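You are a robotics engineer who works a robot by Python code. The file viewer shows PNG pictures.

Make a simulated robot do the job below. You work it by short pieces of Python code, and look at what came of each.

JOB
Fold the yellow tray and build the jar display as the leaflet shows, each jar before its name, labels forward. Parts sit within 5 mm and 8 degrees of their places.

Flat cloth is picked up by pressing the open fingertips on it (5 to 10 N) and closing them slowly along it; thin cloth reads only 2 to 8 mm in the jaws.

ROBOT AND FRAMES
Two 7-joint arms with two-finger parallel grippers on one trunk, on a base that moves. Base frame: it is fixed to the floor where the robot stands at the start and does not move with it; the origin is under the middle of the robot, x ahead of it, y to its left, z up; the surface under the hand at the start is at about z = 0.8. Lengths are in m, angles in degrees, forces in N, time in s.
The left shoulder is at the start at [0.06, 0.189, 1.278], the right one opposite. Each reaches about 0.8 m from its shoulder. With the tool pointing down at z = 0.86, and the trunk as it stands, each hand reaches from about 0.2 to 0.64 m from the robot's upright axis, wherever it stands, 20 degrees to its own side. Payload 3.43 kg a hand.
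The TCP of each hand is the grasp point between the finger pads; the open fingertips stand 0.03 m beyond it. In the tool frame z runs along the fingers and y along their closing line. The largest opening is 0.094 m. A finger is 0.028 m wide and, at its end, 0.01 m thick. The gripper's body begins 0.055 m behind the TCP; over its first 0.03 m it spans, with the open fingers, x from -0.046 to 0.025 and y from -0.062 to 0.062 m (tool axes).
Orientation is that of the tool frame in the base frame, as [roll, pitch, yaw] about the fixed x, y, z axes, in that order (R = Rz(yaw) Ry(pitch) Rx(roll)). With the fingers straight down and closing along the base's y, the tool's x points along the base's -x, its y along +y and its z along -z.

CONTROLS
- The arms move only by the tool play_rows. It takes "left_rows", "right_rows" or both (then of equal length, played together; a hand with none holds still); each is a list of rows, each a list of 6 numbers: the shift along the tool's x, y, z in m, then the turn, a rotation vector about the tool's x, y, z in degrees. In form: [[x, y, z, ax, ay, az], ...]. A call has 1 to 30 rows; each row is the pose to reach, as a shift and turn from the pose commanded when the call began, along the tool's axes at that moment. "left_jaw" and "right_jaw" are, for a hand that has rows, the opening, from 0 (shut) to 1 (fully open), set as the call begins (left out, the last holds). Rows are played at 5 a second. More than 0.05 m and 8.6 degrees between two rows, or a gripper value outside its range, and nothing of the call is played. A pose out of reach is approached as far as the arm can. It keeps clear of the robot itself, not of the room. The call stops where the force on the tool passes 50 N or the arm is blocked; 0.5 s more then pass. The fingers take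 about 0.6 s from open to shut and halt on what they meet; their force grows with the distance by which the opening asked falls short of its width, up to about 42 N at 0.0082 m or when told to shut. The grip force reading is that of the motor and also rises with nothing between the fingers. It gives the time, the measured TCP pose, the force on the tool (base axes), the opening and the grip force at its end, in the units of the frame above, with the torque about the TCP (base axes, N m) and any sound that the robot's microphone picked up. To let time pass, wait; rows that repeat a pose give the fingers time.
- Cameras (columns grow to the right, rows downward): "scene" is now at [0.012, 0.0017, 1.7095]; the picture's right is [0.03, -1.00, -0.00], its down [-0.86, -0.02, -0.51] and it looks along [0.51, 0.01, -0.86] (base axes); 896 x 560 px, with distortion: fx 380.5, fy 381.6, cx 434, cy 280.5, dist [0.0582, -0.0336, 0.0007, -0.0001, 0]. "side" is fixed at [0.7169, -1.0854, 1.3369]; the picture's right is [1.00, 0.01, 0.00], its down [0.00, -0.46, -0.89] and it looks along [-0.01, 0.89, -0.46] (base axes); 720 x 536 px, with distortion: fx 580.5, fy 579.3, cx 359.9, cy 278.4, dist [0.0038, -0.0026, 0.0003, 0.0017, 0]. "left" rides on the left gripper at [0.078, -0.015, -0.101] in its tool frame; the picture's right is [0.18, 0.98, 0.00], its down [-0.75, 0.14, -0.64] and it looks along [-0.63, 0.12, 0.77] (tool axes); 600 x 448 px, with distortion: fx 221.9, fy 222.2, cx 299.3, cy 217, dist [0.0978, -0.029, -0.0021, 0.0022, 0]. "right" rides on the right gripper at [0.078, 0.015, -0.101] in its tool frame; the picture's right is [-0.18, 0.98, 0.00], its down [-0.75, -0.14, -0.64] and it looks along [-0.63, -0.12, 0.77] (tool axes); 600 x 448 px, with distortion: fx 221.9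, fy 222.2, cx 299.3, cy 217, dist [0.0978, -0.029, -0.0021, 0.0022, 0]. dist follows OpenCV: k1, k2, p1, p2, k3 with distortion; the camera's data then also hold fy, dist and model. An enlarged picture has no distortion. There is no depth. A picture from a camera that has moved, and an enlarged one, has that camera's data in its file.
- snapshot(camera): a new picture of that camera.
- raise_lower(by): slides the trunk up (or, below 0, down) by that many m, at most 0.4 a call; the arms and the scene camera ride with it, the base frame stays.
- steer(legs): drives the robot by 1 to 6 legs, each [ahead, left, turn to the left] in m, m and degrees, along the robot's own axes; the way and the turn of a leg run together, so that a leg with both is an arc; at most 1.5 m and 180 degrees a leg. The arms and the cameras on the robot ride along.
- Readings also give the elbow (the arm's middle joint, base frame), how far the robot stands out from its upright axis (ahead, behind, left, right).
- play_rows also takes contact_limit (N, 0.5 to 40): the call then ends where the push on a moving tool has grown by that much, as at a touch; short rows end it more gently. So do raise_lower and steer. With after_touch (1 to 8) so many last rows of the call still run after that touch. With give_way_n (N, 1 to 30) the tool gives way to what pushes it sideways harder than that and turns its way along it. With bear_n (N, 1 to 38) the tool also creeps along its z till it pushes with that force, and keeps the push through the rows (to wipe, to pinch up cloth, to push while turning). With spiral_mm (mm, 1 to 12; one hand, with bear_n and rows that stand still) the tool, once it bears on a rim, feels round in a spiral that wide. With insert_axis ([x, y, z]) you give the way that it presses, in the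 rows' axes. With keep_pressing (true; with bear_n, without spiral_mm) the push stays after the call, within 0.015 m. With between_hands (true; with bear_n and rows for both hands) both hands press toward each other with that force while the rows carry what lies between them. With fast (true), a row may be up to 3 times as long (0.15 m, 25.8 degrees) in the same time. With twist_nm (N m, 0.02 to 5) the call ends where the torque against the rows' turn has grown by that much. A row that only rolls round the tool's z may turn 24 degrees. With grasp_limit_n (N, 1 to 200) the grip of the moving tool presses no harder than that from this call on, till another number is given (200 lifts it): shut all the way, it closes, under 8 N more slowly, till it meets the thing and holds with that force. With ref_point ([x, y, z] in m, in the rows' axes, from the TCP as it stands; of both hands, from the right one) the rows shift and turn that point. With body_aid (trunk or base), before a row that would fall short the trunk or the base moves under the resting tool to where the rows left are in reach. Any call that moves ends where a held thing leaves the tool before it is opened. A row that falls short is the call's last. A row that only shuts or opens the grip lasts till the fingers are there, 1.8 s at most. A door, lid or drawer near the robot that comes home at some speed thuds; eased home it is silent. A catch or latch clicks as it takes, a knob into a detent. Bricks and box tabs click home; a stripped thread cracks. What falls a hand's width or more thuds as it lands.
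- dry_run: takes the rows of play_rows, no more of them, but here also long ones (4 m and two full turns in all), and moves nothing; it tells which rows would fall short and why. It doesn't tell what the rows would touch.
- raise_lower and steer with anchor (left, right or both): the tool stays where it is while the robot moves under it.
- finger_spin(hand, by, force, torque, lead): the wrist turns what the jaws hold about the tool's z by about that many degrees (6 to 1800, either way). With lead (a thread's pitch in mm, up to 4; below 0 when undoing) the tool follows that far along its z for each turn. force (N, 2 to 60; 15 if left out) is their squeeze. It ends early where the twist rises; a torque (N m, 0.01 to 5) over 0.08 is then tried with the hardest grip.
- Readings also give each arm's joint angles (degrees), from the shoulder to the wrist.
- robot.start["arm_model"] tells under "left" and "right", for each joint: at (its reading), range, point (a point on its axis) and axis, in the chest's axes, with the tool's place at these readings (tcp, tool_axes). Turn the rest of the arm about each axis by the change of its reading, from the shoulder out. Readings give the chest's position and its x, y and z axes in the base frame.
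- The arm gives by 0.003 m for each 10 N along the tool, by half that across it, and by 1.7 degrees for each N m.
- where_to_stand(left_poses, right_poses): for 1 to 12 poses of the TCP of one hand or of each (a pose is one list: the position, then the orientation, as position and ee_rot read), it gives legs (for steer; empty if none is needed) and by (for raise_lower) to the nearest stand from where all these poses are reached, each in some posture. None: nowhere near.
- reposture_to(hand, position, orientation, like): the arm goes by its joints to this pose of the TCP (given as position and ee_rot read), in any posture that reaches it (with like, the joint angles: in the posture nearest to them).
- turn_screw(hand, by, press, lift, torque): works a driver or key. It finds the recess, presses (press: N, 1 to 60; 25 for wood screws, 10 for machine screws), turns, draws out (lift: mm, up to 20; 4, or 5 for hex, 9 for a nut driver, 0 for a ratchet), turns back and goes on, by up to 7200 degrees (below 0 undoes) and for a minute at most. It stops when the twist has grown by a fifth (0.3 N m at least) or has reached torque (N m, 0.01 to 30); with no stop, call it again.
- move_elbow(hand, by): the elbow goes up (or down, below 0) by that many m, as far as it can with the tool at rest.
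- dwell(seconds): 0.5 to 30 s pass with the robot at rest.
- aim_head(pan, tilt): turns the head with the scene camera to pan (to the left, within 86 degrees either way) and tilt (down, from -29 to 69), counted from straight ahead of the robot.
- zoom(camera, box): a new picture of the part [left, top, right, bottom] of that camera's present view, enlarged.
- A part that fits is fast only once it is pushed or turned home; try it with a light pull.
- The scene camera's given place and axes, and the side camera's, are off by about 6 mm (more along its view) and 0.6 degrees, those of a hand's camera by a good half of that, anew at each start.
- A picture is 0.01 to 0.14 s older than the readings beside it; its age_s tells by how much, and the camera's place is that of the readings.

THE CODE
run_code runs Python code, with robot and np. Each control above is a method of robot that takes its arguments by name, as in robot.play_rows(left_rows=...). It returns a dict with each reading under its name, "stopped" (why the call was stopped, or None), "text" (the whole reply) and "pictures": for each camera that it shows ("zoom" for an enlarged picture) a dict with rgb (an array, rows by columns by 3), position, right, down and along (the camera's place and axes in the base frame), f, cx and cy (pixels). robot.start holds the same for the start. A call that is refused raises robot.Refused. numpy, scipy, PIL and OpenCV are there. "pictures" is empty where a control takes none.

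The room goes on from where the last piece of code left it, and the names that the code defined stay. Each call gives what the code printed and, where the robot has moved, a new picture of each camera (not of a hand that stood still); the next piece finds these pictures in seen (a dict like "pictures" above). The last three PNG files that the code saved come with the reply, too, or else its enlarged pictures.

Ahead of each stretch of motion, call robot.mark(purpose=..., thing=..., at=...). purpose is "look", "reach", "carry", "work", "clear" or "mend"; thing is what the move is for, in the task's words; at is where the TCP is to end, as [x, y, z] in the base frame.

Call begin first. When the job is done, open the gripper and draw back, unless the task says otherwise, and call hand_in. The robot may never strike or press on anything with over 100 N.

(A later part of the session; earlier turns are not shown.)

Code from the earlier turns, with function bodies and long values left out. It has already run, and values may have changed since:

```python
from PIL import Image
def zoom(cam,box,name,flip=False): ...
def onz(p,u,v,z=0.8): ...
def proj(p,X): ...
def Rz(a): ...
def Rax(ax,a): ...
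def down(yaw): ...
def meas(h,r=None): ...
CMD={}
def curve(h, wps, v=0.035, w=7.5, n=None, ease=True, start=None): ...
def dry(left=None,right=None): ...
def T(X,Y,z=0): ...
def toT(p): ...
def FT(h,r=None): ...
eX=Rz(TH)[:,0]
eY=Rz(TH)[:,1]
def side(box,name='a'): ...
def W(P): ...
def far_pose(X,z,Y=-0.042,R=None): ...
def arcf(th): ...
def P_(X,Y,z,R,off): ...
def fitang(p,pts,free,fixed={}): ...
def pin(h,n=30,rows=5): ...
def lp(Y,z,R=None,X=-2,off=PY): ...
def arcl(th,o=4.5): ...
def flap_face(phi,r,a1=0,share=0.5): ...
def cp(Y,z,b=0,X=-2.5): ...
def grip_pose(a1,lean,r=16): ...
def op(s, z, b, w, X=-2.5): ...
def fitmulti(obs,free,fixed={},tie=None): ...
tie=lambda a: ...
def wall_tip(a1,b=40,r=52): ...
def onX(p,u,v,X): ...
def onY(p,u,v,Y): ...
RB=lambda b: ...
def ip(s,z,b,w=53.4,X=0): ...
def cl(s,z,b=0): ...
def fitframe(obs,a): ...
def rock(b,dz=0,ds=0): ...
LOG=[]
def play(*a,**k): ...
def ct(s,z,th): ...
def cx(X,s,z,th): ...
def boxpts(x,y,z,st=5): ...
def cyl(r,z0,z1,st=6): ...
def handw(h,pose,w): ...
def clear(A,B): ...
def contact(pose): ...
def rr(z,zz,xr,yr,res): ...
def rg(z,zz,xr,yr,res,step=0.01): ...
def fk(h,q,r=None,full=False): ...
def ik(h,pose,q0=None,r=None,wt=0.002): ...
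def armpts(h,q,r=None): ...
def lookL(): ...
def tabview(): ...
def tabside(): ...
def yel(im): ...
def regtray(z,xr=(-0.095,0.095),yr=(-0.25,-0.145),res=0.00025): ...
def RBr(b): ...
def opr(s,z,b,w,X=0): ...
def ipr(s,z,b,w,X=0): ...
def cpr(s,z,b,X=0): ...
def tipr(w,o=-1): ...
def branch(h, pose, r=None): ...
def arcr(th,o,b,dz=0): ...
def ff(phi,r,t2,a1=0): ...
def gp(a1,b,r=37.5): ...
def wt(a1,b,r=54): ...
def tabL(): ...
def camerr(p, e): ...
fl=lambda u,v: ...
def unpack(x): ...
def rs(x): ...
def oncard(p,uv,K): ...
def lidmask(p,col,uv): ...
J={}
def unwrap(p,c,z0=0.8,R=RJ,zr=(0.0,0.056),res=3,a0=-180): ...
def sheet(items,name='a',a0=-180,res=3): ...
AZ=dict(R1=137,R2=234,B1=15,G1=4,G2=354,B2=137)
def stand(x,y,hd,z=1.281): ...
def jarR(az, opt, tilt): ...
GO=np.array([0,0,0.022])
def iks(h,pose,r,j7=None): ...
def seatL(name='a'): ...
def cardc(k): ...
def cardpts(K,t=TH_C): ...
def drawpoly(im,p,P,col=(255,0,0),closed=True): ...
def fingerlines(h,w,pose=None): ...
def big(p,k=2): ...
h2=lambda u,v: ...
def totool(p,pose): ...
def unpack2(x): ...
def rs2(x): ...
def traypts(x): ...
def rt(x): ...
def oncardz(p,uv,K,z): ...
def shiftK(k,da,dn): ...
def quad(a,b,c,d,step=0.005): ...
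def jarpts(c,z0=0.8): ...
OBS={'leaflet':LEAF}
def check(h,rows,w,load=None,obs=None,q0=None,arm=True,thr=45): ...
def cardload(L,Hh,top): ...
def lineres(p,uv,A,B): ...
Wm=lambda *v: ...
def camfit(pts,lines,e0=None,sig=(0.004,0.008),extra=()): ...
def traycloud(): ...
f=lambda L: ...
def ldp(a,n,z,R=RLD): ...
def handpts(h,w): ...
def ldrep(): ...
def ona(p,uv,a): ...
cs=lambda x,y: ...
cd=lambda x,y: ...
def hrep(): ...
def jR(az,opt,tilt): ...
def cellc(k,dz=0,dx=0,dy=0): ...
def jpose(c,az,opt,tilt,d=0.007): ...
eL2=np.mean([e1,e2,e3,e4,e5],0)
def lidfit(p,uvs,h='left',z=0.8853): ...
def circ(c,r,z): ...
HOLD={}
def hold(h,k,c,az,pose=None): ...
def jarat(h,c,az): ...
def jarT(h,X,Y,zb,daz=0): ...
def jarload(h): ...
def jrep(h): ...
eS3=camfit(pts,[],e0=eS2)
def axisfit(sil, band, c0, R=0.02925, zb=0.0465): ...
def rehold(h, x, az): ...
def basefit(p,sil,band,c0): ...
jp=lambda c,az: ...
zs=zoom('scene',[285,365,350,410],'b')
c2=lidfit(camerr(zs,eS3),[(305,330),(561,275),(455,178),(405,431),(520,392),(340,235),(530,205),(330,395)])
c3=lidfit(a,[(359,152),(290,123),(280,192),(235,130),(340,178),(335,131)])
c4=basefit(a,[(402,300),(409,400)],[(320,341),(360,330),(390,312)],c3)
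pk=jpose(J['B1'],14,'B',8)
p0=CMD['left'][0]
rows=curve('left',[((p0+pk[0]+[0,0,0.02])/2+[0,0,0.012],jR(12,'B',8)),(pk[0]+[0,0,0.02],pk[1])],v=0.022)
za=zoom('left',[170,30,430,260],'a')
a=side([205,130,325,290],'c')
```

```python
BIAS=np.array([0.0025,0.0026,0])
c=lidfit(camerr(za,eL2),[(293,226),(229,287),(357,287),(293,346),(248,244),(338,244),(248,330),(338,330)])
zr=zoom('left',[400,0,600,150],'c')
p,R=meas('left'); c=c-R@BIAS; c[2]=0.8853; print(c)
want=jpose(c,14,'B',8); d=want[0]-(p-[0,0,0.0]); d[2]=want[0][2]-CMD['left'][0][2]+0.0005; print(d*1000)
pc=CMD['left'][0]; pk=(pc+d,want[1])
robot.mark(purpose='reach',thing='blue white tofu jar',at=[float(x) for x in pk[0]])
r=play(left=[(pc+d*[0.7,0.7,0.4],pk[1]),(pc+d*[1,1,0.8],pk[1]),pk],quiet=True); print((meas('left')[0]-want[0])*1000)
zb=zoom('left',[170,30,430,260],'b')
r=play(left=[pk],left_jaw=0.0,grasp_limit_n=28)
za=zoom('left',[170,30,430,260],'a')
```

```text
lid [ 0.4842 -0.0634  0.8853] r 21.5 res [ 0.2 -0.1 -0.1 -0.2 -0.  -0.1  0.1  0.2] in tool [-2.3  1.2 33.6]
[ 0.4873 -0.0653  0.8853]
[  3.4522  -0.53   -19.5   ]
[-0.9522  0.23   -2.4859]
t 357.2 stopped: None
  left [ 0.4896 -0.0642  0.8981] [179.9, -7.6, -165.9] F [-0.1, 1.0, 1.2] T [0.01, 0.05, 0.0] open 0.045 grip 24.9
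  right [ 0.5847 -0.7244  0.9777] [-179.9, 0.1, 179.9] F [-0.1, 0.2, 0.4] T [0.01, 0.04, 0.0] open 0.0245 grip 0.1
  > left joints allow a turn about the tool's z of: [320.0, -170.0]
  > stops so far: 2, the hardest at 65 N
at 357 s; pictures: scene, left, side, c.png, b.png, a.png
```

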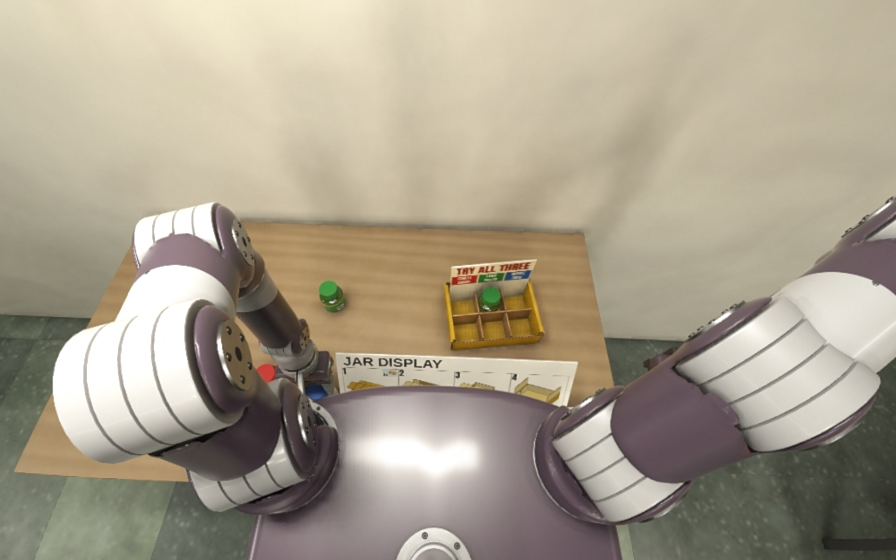

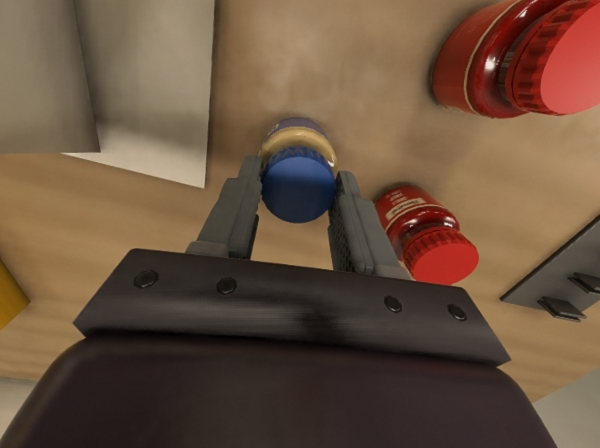

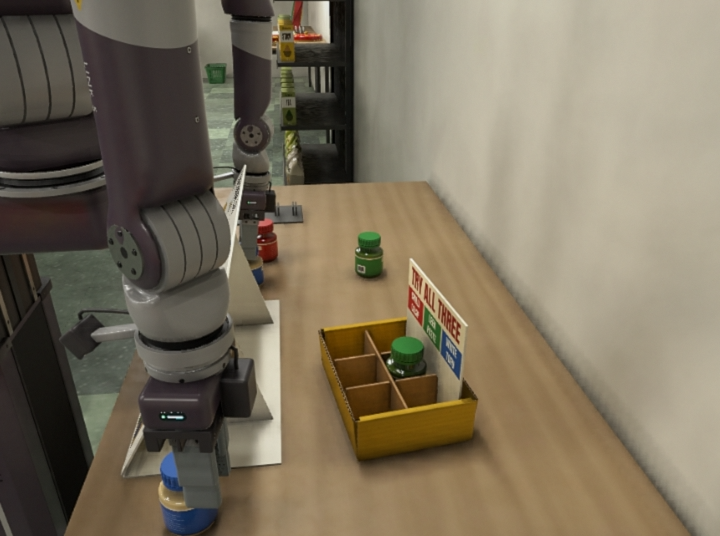

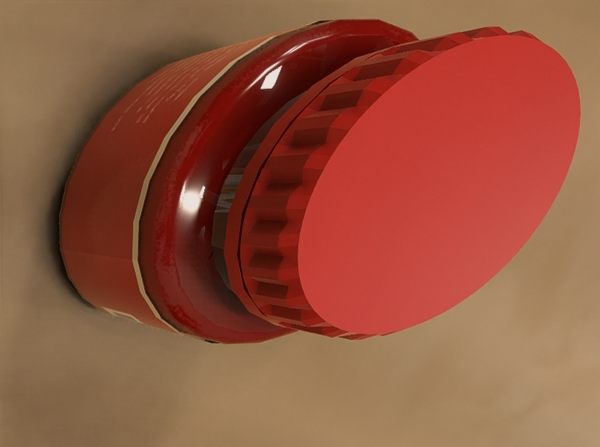

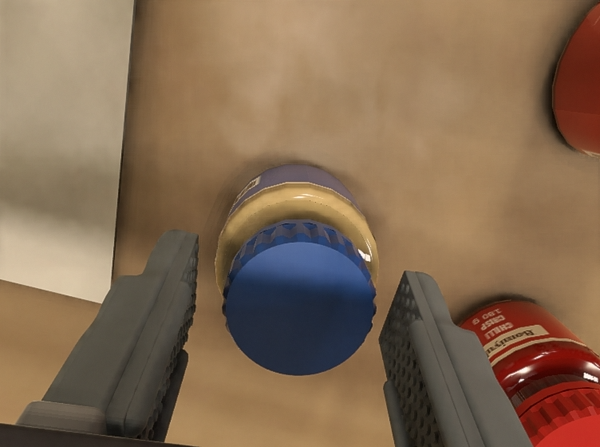

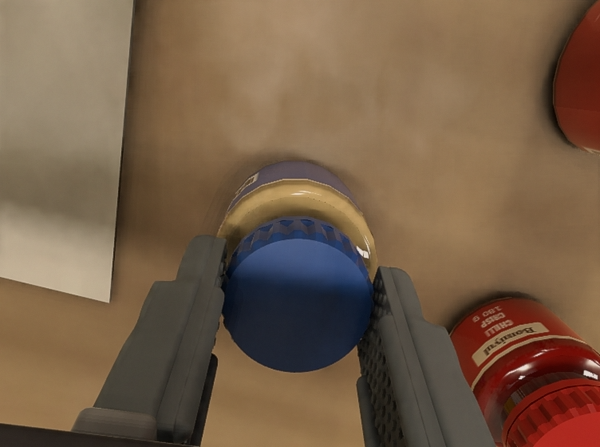

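```python
cR1=lidfit(camerr(zr,eL2),[(299,255),(345,140),(430,65),(520,37),(580,110),(540,220),(460,300),(370,334),(315,310)])
cc=lidfit(camerr(za,eL2),[(297,238),(224,303),(371,303),(297,372),(247,257),(349,257),(247,354),(349,353)])
sheet([('R1',unwrap(camerr(zr,eL2),cR1,a0=180))],'c',a0=180)
p,R=CMD['left']; HOLD['left']=dict(k='B1',lid=np.array([0.0003,-0.0008,0.0168]),Rj=R.T@Rz(14))
OBS.pop('B1',None); c=p+R@HOLD['left']['lid']
wps=[jarat('left',c+[0.002,0.002,0.028],14),jarat('left',c+[0.05,0.012,0.075],2),jarat('left',[0.655,-0.09,0.985],-45),jarT('left',-10,170,104,70),jarT('left',-8,50,104,22),jarT('left',8,-45,98,2),jarT('left',20,-66,84),jarT('left',22,-66.3,71)]
rows=curve('left',wps,v=0.036,w=8.2); print(len(rows)); check('left',rows,45,jarload('left'),thr=35); dry(left=rows)
```

```text
lid [0.3762 0.0261 0.8853] r 21.3 res [ 0.1 -0.1 -0.4  0.3  0.3 -0.2 -0.3  0.2  0.1] in tool [ 85.5 115.1  24.5]
lid [ 0.4836 -0.0645  0.8853] r 21.5 res [ 0.1 -0.  -0.1  0.   0.  -0.1 -0.1  0.1] in tool [ 4.1  1.1 13.5]
26
{('hand', 'leaflet'): (np.float64(25.6), 0), ('hand', 'H'): (np.float64(19.6), 25), ('load', 'tray'): (np.float64(7.0), 25), ('load', 'D2'): (np.float64(16.0), 25), ('load', 'LD'): (np.float64(15.6), 25), ('load', 'H'): (np.float64(5.7), 25), ('load', 'in G2'): (np.float64(10.1), 23), ('arm', 'leaflet'): (np.float64(14.7), 0)}
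q end [ -47.2   63.1   20.2   47.9   -9.2   44.4 -119.6    0. ] max err 0.0 j7 range -120 9 j6 max 45
every row is in reach
at 357 s; pictures: scene, side, c.png
```

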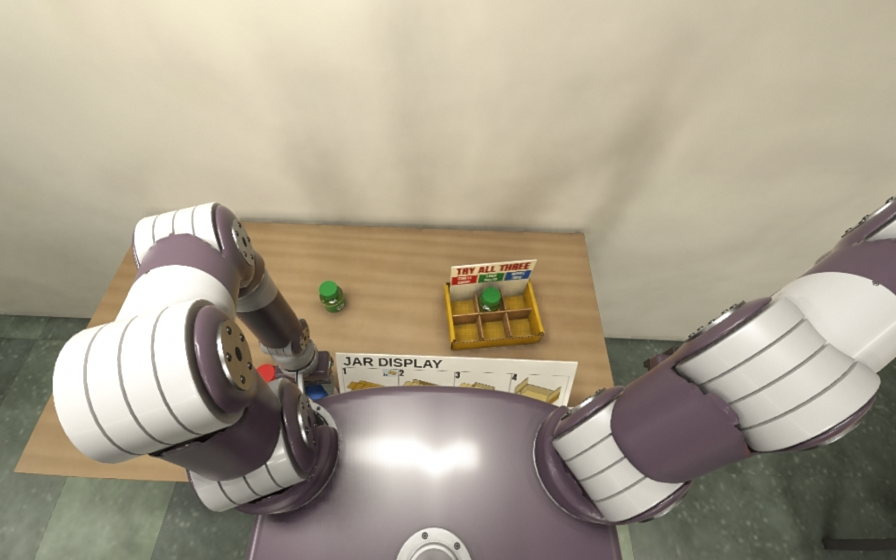

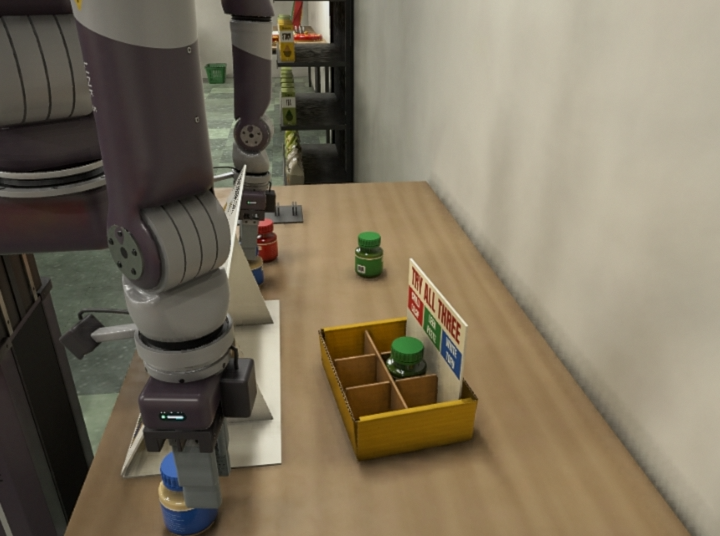

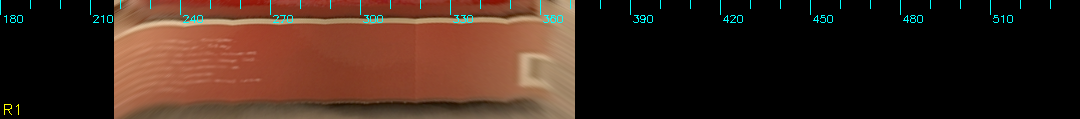

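```python
robot.mark(purpose='carry',thing='blue white tofu jar',at=[float(x) for x in jarT('left',25.6,-66.3,2.8)[0]])
r=play(left=rows); lid,bot=jrep('left')
zs=zoom('scene',[450,250,560,345],'b'); a=side([345,285,505,445],'a')
```

```text
t 362.9 stopped: None
  left [ 0.7873 -0.4747  0.9717] [179.8, -8.5, 15.7] F [-0.6, -0.5, -2.0] T [-0.01, 0.02, 0.0] open 0.045 grip 24.2
  right [ 0.586  -0.7243  0.9786] [-180.0, 0.0, 179.9] F [-0.1, -0.4, 0.5] T [-0.04, -0.03, -0.01] open 0.0245 grip 0.0
  > left joints allow a turn about the tool's z of: [50.0, -290.0]
  > stops so far: 2, the hardest at 65 N
lid [ 19.6 -66.6 155.1] bottom [ 20.4 -66.9  69.8] az -0.2 F [-0.7 -0.3 -2. ] None
at 363 s; pictures: scene, left, side, b.png, a.png
```

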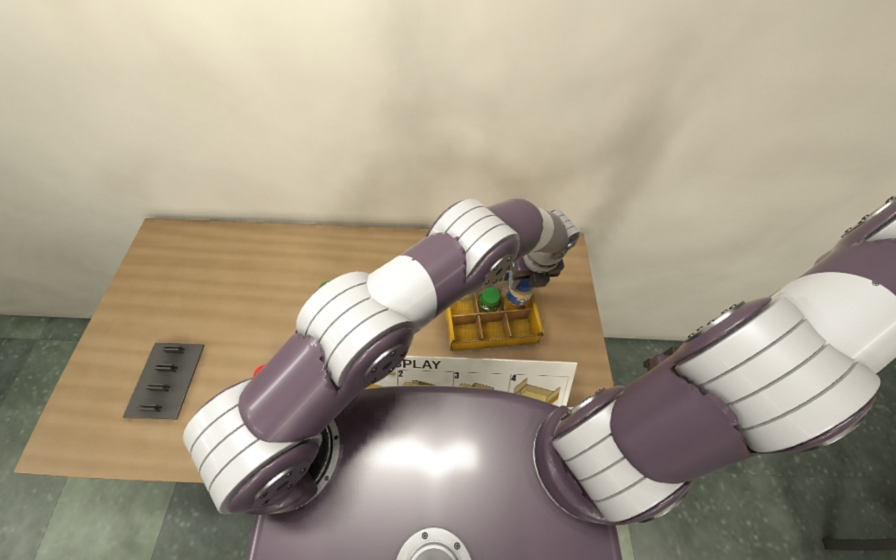

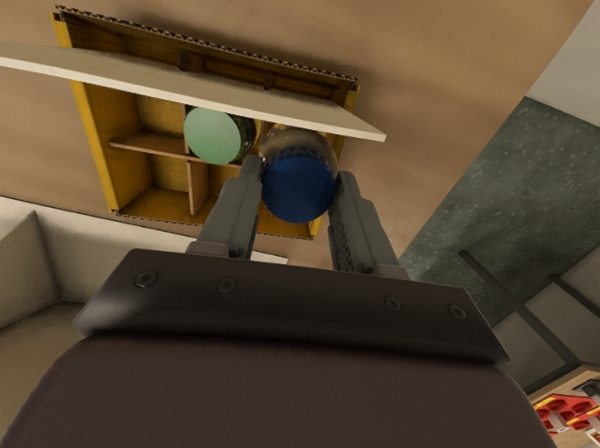

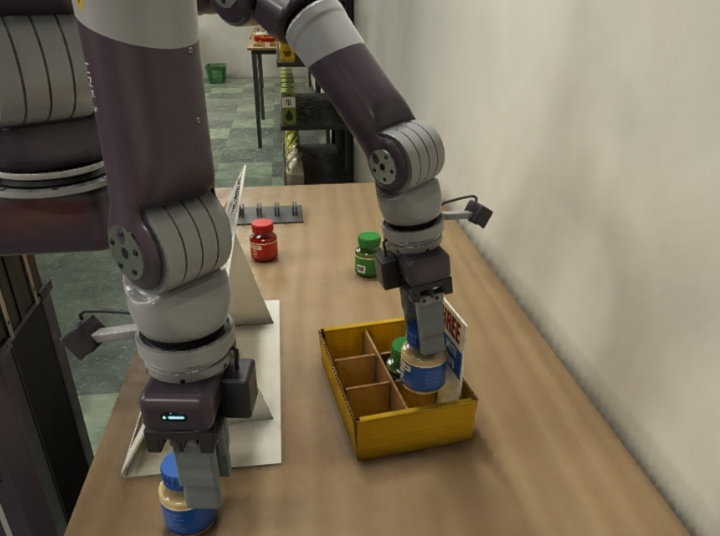

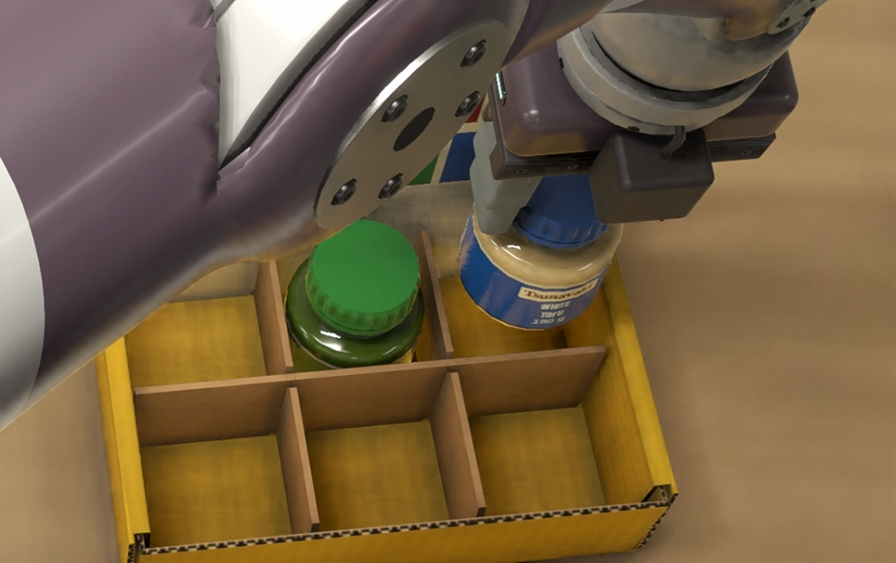

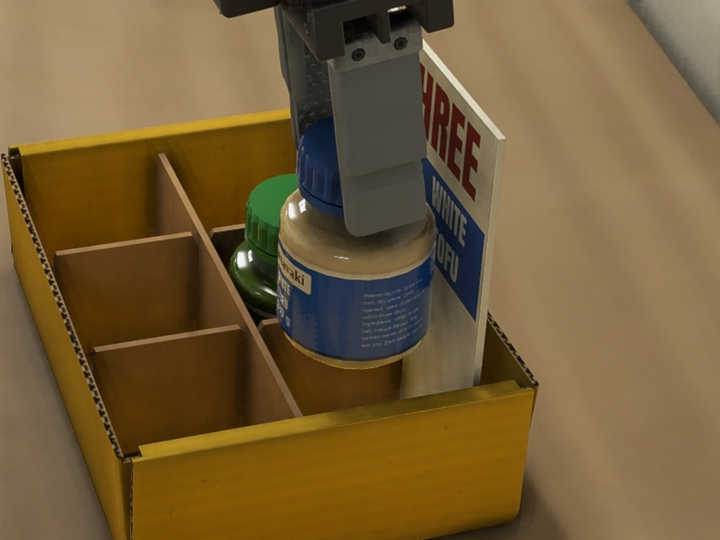

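```python
G=[((137,392),(162,155)),((450,353),(262,322)),((315,524),(56,254)),((481,508),(94,350))]
pts=[]
for s,d in G:
    X=toT(onz(a,*d,0.8556))*1000; pts.append((zs,s,tuple(X))); print(np.round(X,1))
eS4=camfit(pts,[],e0=eS3); S_=camerr(zs,eS4)
print('LD right top',np.round(toT(onz(S_,605,349,0.8556))*1000,1),'floor right',np.round(toT(onz(S_,582,405,0.8028))*1000,1),np.round(toT(onz(S_,604,502,0.8028))*1000,1))
x=axisfit([(a,(279,240)),(a,(434,255)),(S_,(461,255)),(S_,(620,240))],[(a,(350,277)),(a,(292,258)),(a,(415,266)),(S_,(550,286)),(S_,(490,258)),(S_,(600,270))],bot)
sheet([('scene',unwrap(S_,x,x[2],a0=60)),('side',unwrap(a,x,x[2],a0=60))],'c',a0=60)
def jshow(S_,a,x):
    out=[]
    for p in (S_,a):
        im=p['rgb'].copy()
        for rr,z in ((0.02925,0.0465),(0.02925,0.008),(0.0225,0.0853)): drawpoly(im,p,circ(x,rr,x[2]+z))
        u,v=np.round(proj(p,x+[0,0,0.04])[0]).astype(int); u=int(np.clip(u,130,im.shape[1]-130)); v=int(np.clip(v,140,im.shape[0]-140))
        out.append(np.array(Image.fromarray(im[v-140:v+140,u-130:u+130]).resize((650,700),Image.BICUBIC)))
    Image.fromarray(np.concatenate(out,1)).save('b.png')
jshow(S_,a,x)
```

```text
[-7.9 99.5 55.6]
[ -2.7 -31.3  55.6]
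[-72.2  35.5  55.6]
[-72.2 -31.7  55.6]
e [-1.5 -1.4 -4.3] [-0.58  0.08  0.04] res [ 0.2 -0.7 -1.5 -0.4  0.6  0.   0.7  1. ]
LD right top [ -7.2 -96.4  55.6] floor right [ -9.  -97.6   2.8] [-54.3 -97.3   2.8]
axis [ 21.5 -65.8  71.2] res [-0.1 -0.3 -1.5 -1.2 -0.   0.9 -0.3 -0.6 -0.1 -0.9  0.1]
at 363 s; pictures: c.png, b.png
```

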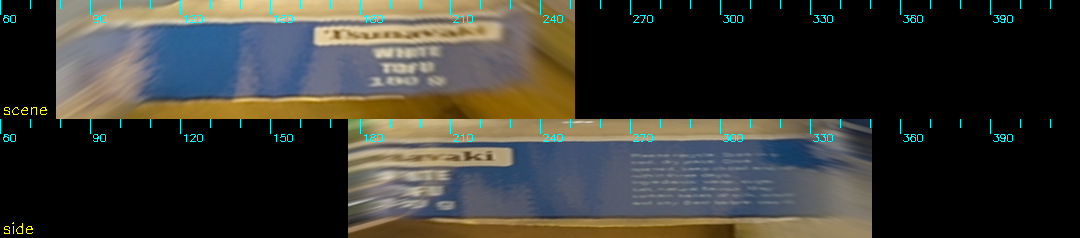

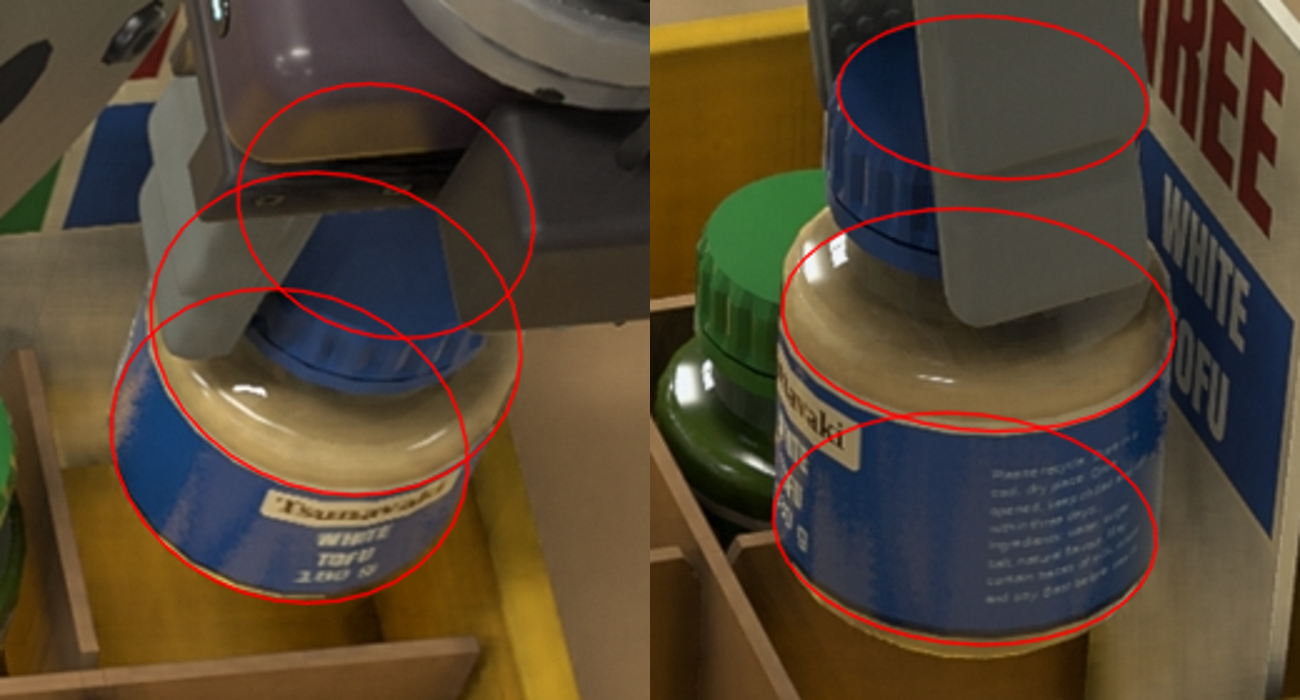

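```python
def rehold(h,x,az,tX=0,tY=0):
    # x: bottom of the jar as seen; tX, tY: lean of its top toward +X, +Y in degrees
    p,R=CMD[h]; Rj=Rax(eY,tX)@Rax(eX,-tY)@Rz(az); HOLD[h]=dict(k=HOLD[h]['k'],lid=R.T@(np.array(x)+Rj[:,2]*0.0853-p),Rj=R.T@Rj); print('lid in tool',np.round(HOLD[h]['lid']*1000,1))
rehold('left',x+eX*0.0003,197.2,-0.7)
rows=[jarT('left',24,-65.7,68,0.6),jarT('left',25.5,-65.6,64)]+[jarT('left',25.7,-65.6,z) for z in (59,54,49,44,39,34,29,24,19,14,10,7,5,3,1,-1)]
check('left',rows,55,jarload('left'),thr=15,arm=False)
r=play(left=rows,contact_limit=4); lid,bot=jrep('left')
zs=zoom('scene',[450,250,560,345],'b'); a=side([345,285,505,445],'a')
```

```text
lid in tool [-0.9 -1.3 16.4]
{('hand', 'tray'): (np.float64(3.9), 17), ('hand', 'D2'): (np.float64(13.7), 17), ('hand', 'H'): (np.float64(13.5), 12), ('hand', 'in G2'): (np.float64(6.9), 17), ('load', 'tray'): (np.float64(4.9), 17), ('load', 'D2'): (np.float64(4.0), 13), ('load', 'LD'): (np.float64(4.1), 5), ('load', 'H'): (np.float64(2.0), 2), ('load', 'in G2'): (np.float64(8.2), 13)}
t 367.2 stopped: stopped in row 18 (left hand): the force on the tool changed by as much as was asked; the commanded pose now lies on the row's line, as far along as the tool got
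  left [ 0.7943 -0.4721  0.9018] [-179.8, -7.5, 14.6] F [0.0, 0.3, -2.6] T [-0.01, 0.02, -0.01] open 0.045 grip 24.9
  right [ 0.5862 -0.7245  0.9784] [-180.0, 0.0, 179.9] F [-0.5, 0.4, 0.0] T [0.0, 0.01, 0.01] open 0.0245 grip 0.1
  > left joints allow a turn about the tool's z of: [50.0, -290.0]
  > stops so far: 2, the hardest at 65 N
  > stopped in row 18 (left hand): the force on the tool changed by as much as was asked; the commanded pose now lies on the row's line, as far along as the tool got
lid [ 25.6 -65.4  85.4] bottom [ 25.9 -65.1   0.1] az 0.1 F [ 0.1  0.3 -2.6] stopped in row 18 (left hand): the force on the tool changed by as much as was asked; the commanded pose now lies on the row's line, as far along as the tool got
at 367 s; pictures: scene, left, side, b.png, a.png
```

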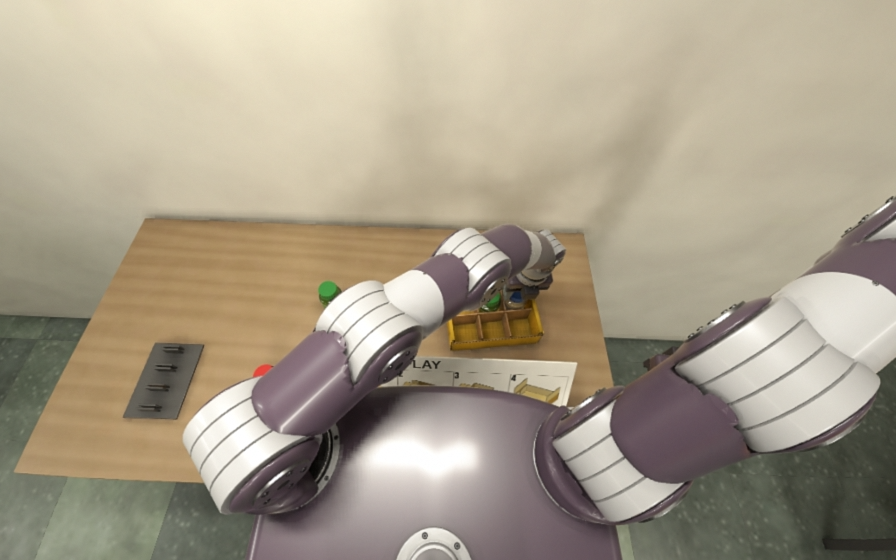

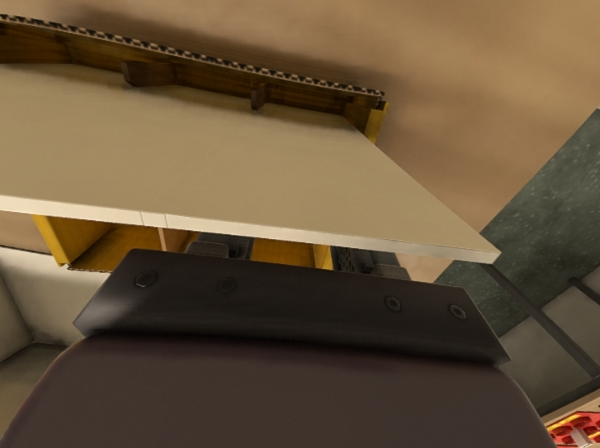

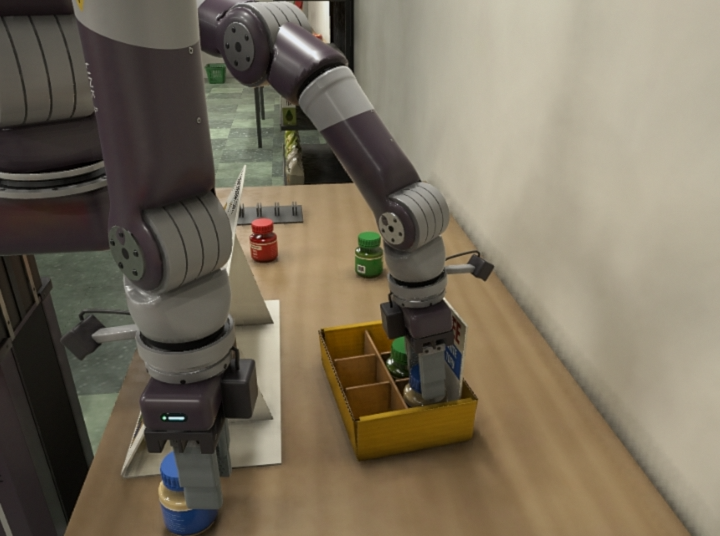

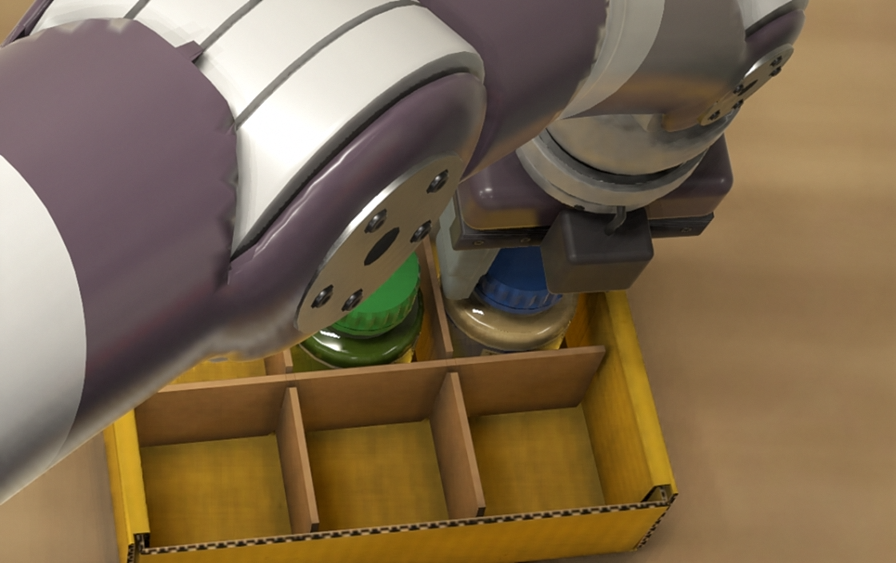

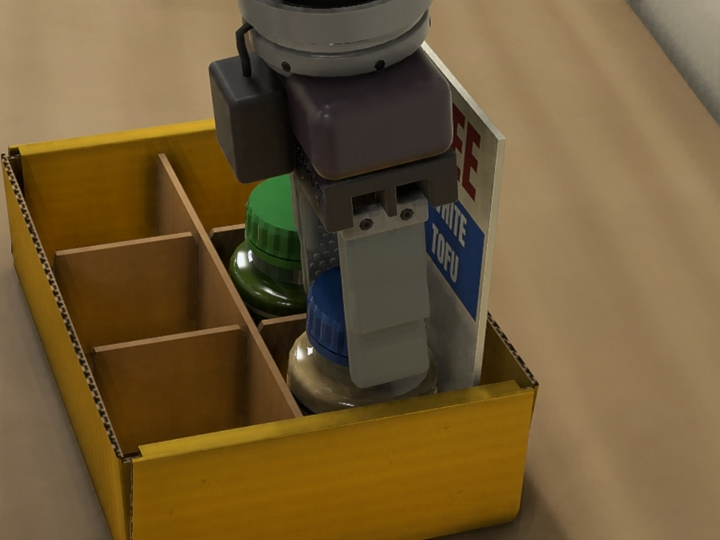

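```python
OBS['in B1']=jarpts(T(0.0257,-0.0656),0.8028)
CMD['left']=jarT('left',25.7,-65.6,1.5)
p0,R0_=CMD['left']
robot.mark(purpose='clear',thing='blue white tofu jar',at=[float(x) for x in p0+[0,0,0.04]])
r=play(left=[CMD['left']],left_jaw=0.585,quiet=True); print(r['left_opening'])
J['R1']=np.array([0.3785,0.0245,0.8853]); AZ['R1']=137.5; OBS['R1']=jarpts(J['R1'])
k='R1'; TL=16; pk=jpose(J[k],AZ[k],'A',TL,0.0065)
lift=[(p0+[0,0,z]-eX*z*0.12,R0_) for z in (0.010,0.028)]
def hp(c,yaw,tdir,tl): R=Rax(Rz(tdir)[:,1],tl)@down(yaw); return (np.array(c)-R@np.array(GO),R)
wps=[(p0-eX*0.012+eY*0.010+[0,0,0.052],R0_),hp(T(-0.015,0.10,0.145),-140,190,7),hp([0.665,-0.13,0.945],-108,170,7),hp([0.56,0.0,0.945],-78,150,10),hp([0.44,0.035,0.94],-52,140,14),(pk[0]+[0.004,0.001,0.036],pk[1]),(pk[0]+[0,0,0.022],pk[1])]
rows=lift+curve('left',wps,v=0.044,w=8.2,start=lift[-1],ease=True)
print(len(rows)); check('left',rows+[pk],58); dry(left=rows+[pk])
```

```text
0.055
22
{('hand', 'R1'): (np.float64(6.5), 22), ('hand', 'tray'): (np.float64(16.4), 0), ('hand', 'D2'): (np.float64(26.1), 0), ('hand', 'LD'): (np.float64(33.1), 0), ('hand', 'H'): (np.float64(14.7), 0), ('hand', 'in G2'): (np.float64(6.6), 0), ('hand', 'in B1'): (np.float64(5.3), 0), ('arm', 'H'): (np.float64(26.5), 0)}
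q end [ 84.8  51.5  29.8 119.2 -52.  -14.  -86.3   0. ] max err 0.0 j7 range -122 -73 j6 max 41
every row is in reach
at 368 s; pictures: scene, left, side
```

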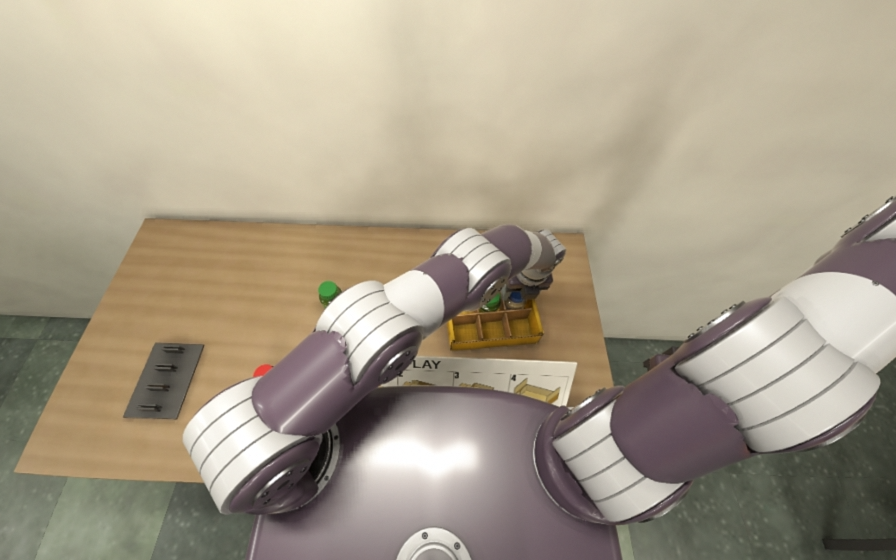

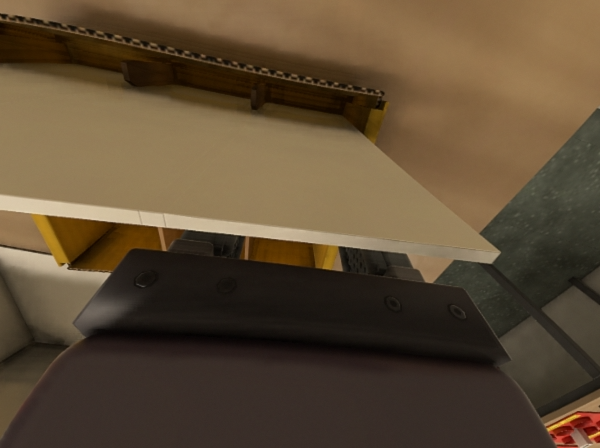

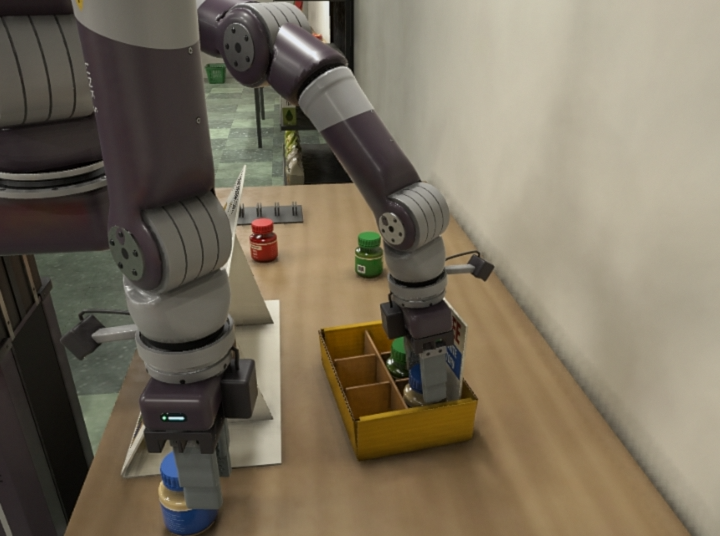

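```python
robot.mark(purpose='reach',thing='red chilli crisp jar',at=[float(x) for x in pk[0]])
r=play(left=rows); print((meas('left')[0]-CMD['left'][0])*1000)
za=zoom('left',[170,30,430,260],'a'); zs=zoom('scene',[430,240,560,360],'b')
```

```text
t 373.5 stopped: None
  left [0.3746 0.0282 0.9177] [179.9, 16.3, 137.4] F [0.3, 0.1, 0.2] T [-0.01, -0.02, 0.01] open 0.055 grip 0.2
  right [ 0.5847 -0.7245  0.9788] [-179.9, 0.1, 179.9] F [0.1, 0.3, -0.2] T [-0.02, 0.0, 0.04] open 0.0245 grip 0.1
  > left joints allow a turn about the tool's z of: [180.0, -270.0]
  > stops so far: 2, the hardest at 65 N
[ 0.5709 -0.3968 -4.2478]
at 374 s; pictures: scene, left, side, a.png, b.png
```

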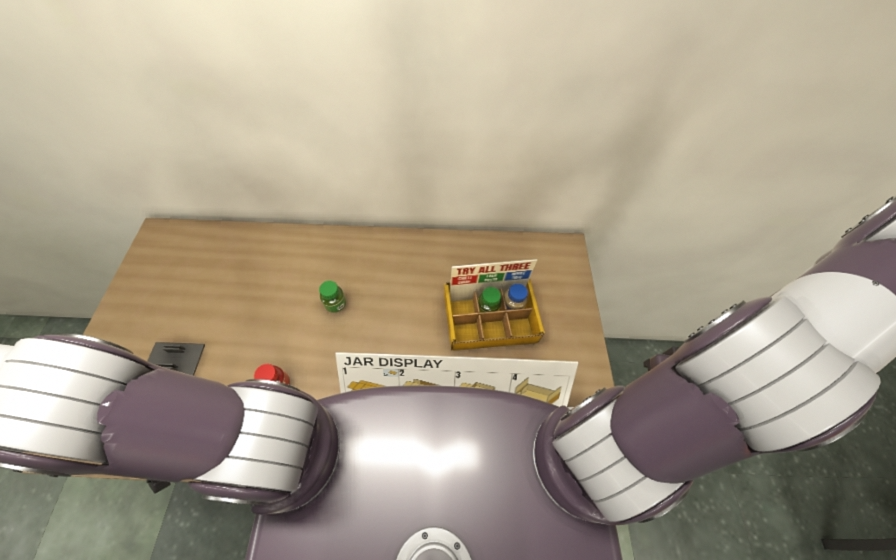

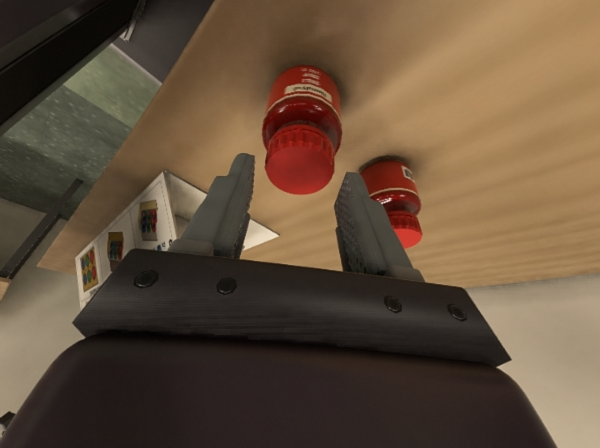

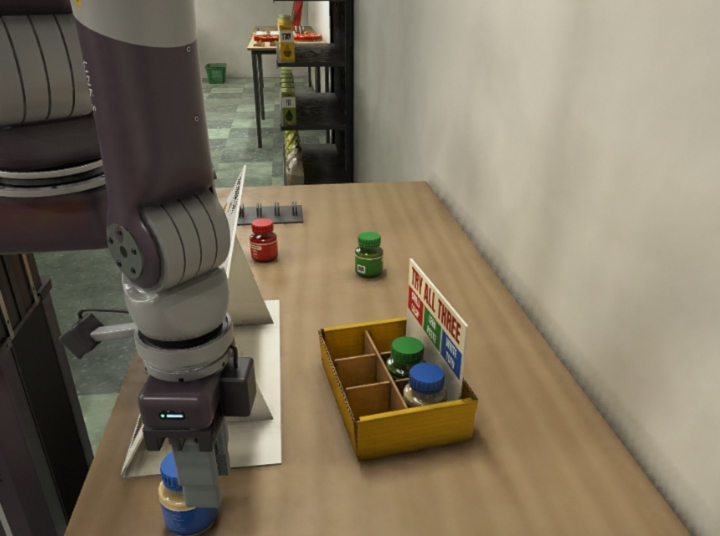

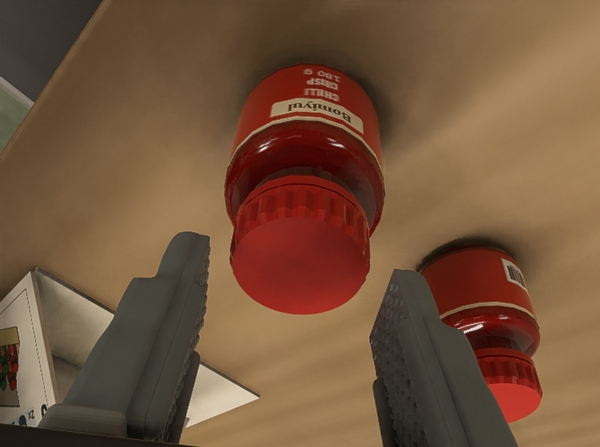

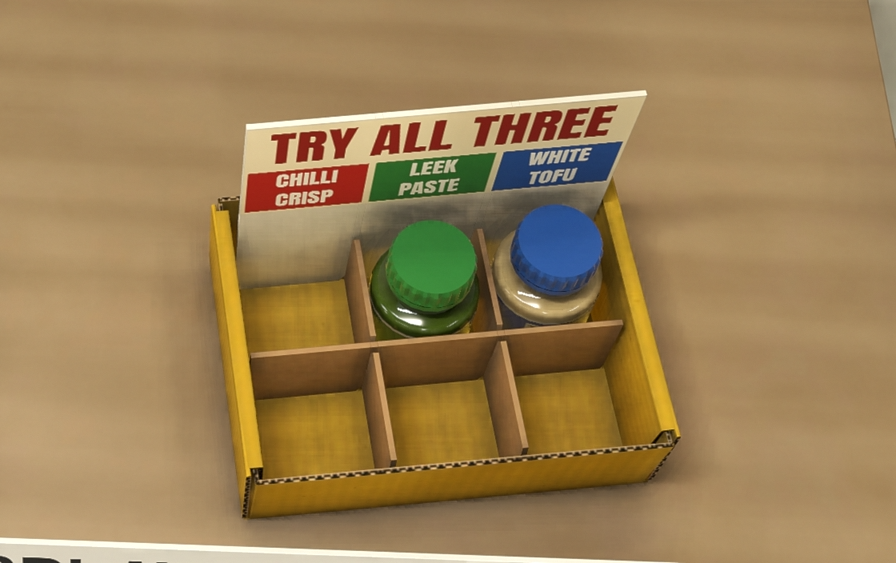

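```python
A_=camerr(za,eL2)
c=lidfit(A_,[(300,217),(232,264),(367,270),(300,315),(252,229),(348,233),(250,299),(348,302)])
x=axisfit([(A_,(231,155)),(A_,(383,165)),(A_,(244,100)),(A_,(378,108))],[(A_,(310,116)),(A_,(260,128)),(A_,(360,137))],np.r_[c[:2],0.8]); print(x)
sheet([('R1',unwrap(A_,x,x[2],a0=0))],'c',a0=0)
```

```text
lid [0.3784 0.0278 0.8853] r 21.7 res [-0.1 -0.2  0.  -0.2 -0.   0.2  0.3 -0. ] in tool [ 6.2  2.3 32. ]
axis [-239.3  527.8   -0.6] res [-0.  -0.   0.   0.   0.1 -0.1 -0.1 -0.1]
[0.3784 0.028  0.7994]
at 374 s; pictures: c.png
```

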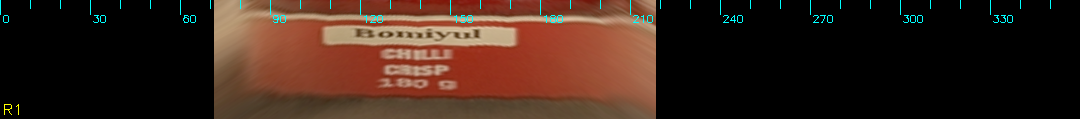

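```python
def grab(h,c,az,opt,tl,dd=0.007,jaw=0.66,bias=BIAS):
    p,R=meas(h); c=np.array(c)-R@bias; c[2]=0.8853
    want=jpose(c,az,opt,tl,dd); d=want[0]-p; print('move',np.round(d*1000,1))
    pc=CMD[h][0]; pk=(pc+d,want[1])
    play(**{h:[(pc+d*[0.7,0.7,0.35],pk[1]),(pc+d*[1,1,0.8],pk[1]),pk],h+'_jaw':jaw},quiet=True); e=(meas(h)[0]-want[0])*1000; print('left over',np.round(e,1),FT(h))
    if np.abs(e).max()>4.5 or np.abs(FT(h)).max()>4: return None
    play(**{h:[pk],h+'_jaw':0.0},grasp_limit_n=28); return c
c=grab('left',np.r_[x[:2],0.8853],139.5,'A',TL,0.0062)
za=zoom('left',[170,30,430,260],'a')
```

```text
move [ -0.8   0.2 -17.5]
left over [-0.4  1.3  1.4] [-0.2054 -0.3575 -0.6   ]
t 376.2 stopped: None
  left [0.3733 0.0299 0.9013] [180.0, 16.1, 139.5] F [-1.3, 1.0, -0.3] T [-0.02, 0.01, 0.05] open 0.045 grip 24.5
  right [ 0.5847 -0.7243  0.9789] [-179.9, 0.1, 179.9] F [-0.2, -0.2, 0.3] T [0.01, -0.01, -0.04] open 0.0245 grip 0.1
  > left joints allow a turn about the tool's z of: [180.0, -270.0]
  > stops so far: 2, the hardest at 65 N
at 376 s; pictures: scene, left, side, a.png
```

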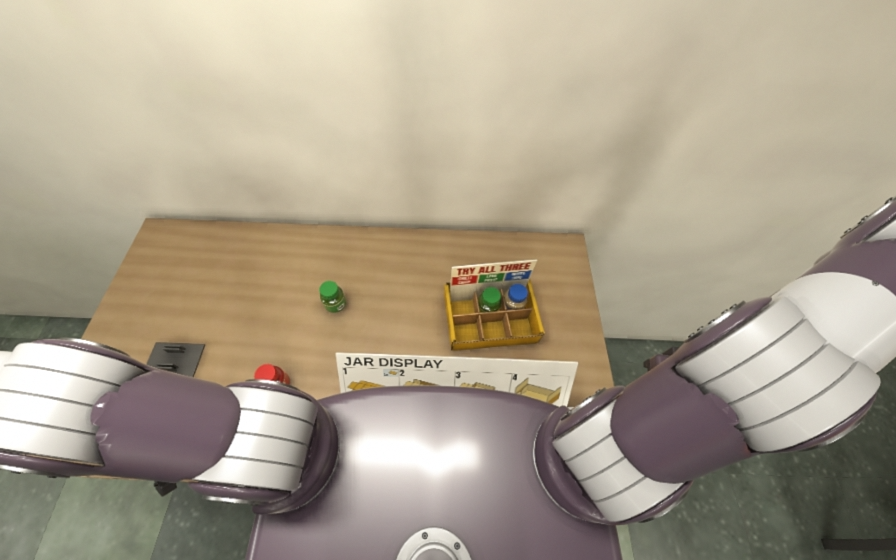

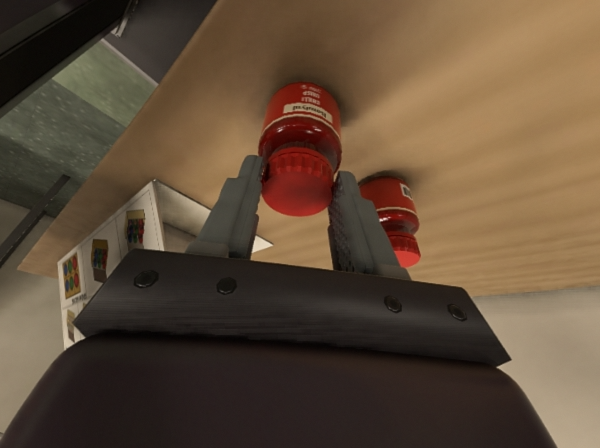

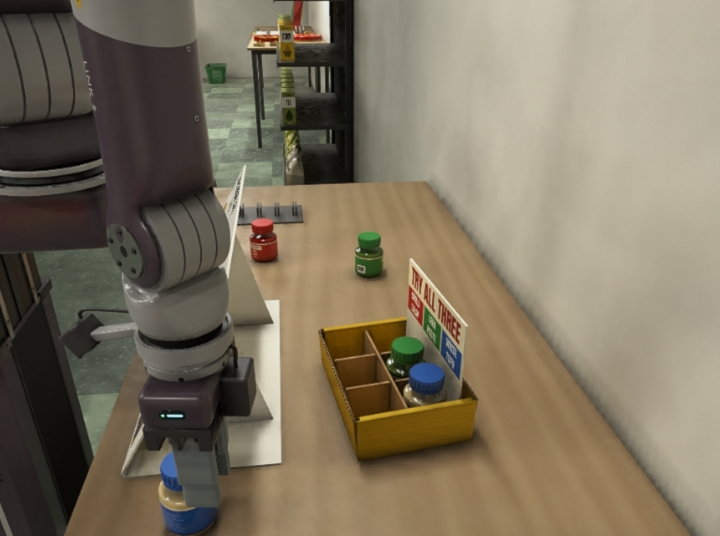

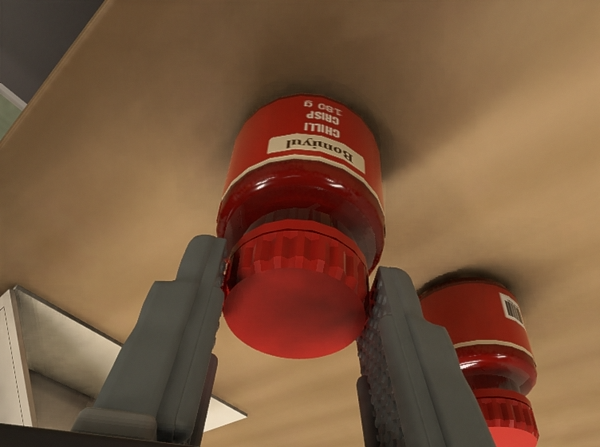

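```python
hold('left','R1',c,139.5,(meas('left')[0],CMD['left'][1])); OBS.pop('R1',None)
p,R=CMD['left']; c=p+R@HOLD['left']['lid']
wps=[jarat('left',c+[0.002,0,0.03],139.5),jarat('left',c+[0.04,-0.008,0.085],142),jarat('left',[0.55,0.0,0.99],150),jarat('left',[0.70,-0.09,0.99],166),jarT('left',8,190,92,-12),jarT('left',12,95,82,-2),jarT('left',20,68.5,76),jarT('left',22,68.3,72)]
rows=curve('left',wps,v=0.038,w=8.2); print(len(rows)); check('left',rows,45,jarload('left'),thr=50); dry(left=rows+[jarT('left',25.6,68.3,2)])
check('left',[jarT('left',25.6,68.3,2.8)],55,jarload('left'),thr=15,arm=False)
```

```text
lid in tool [-2.7 -0.8 17.4]
20
{('hand', 'leaflet'): (np.float64(33.1), 15), ('hand', 'H'): (np.float64(20.7), 19), ('load', 'R2'): (np.float64(15.5), 4), ('load', 'G1'): (np.float64(24.5), 9), ('load', 'D1'): (np.float64(17.5), 19), ('load', 'tray'): (np.float64(7.0), 19), ('load', 'LD'): (np.float64(16.6), 19), ('load', 'H'): (np.float64(5.7), 19), ('load', 'in G2'): (np.float64(12.7), 19)}
q end [-39.6  63.7 -12.4 110.6 120.9 -13.4 -76.3   0. ] max err 0.0 j7 range -81 9 j6 max 19
every row is in reach
{('hand', 'tray'): (np.float64(6.1), 0), ('hand', 'H'): (np.float64(9.8), 0), ('hand', 'in G2'): (np.float64(8.4), 0), ('load', 'D1'): (np.float64(5.8), 0), ('load', 'tray'): (np.float64(2.2), 0), ('load', 'LD'): (np.float64(4.0), 0), ('load', 'H'): (np.float64(2.1), 0), ('load', 'in G2'): (np.float64(9.2), 0)}
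at 376 s; pictures: scene, side
```

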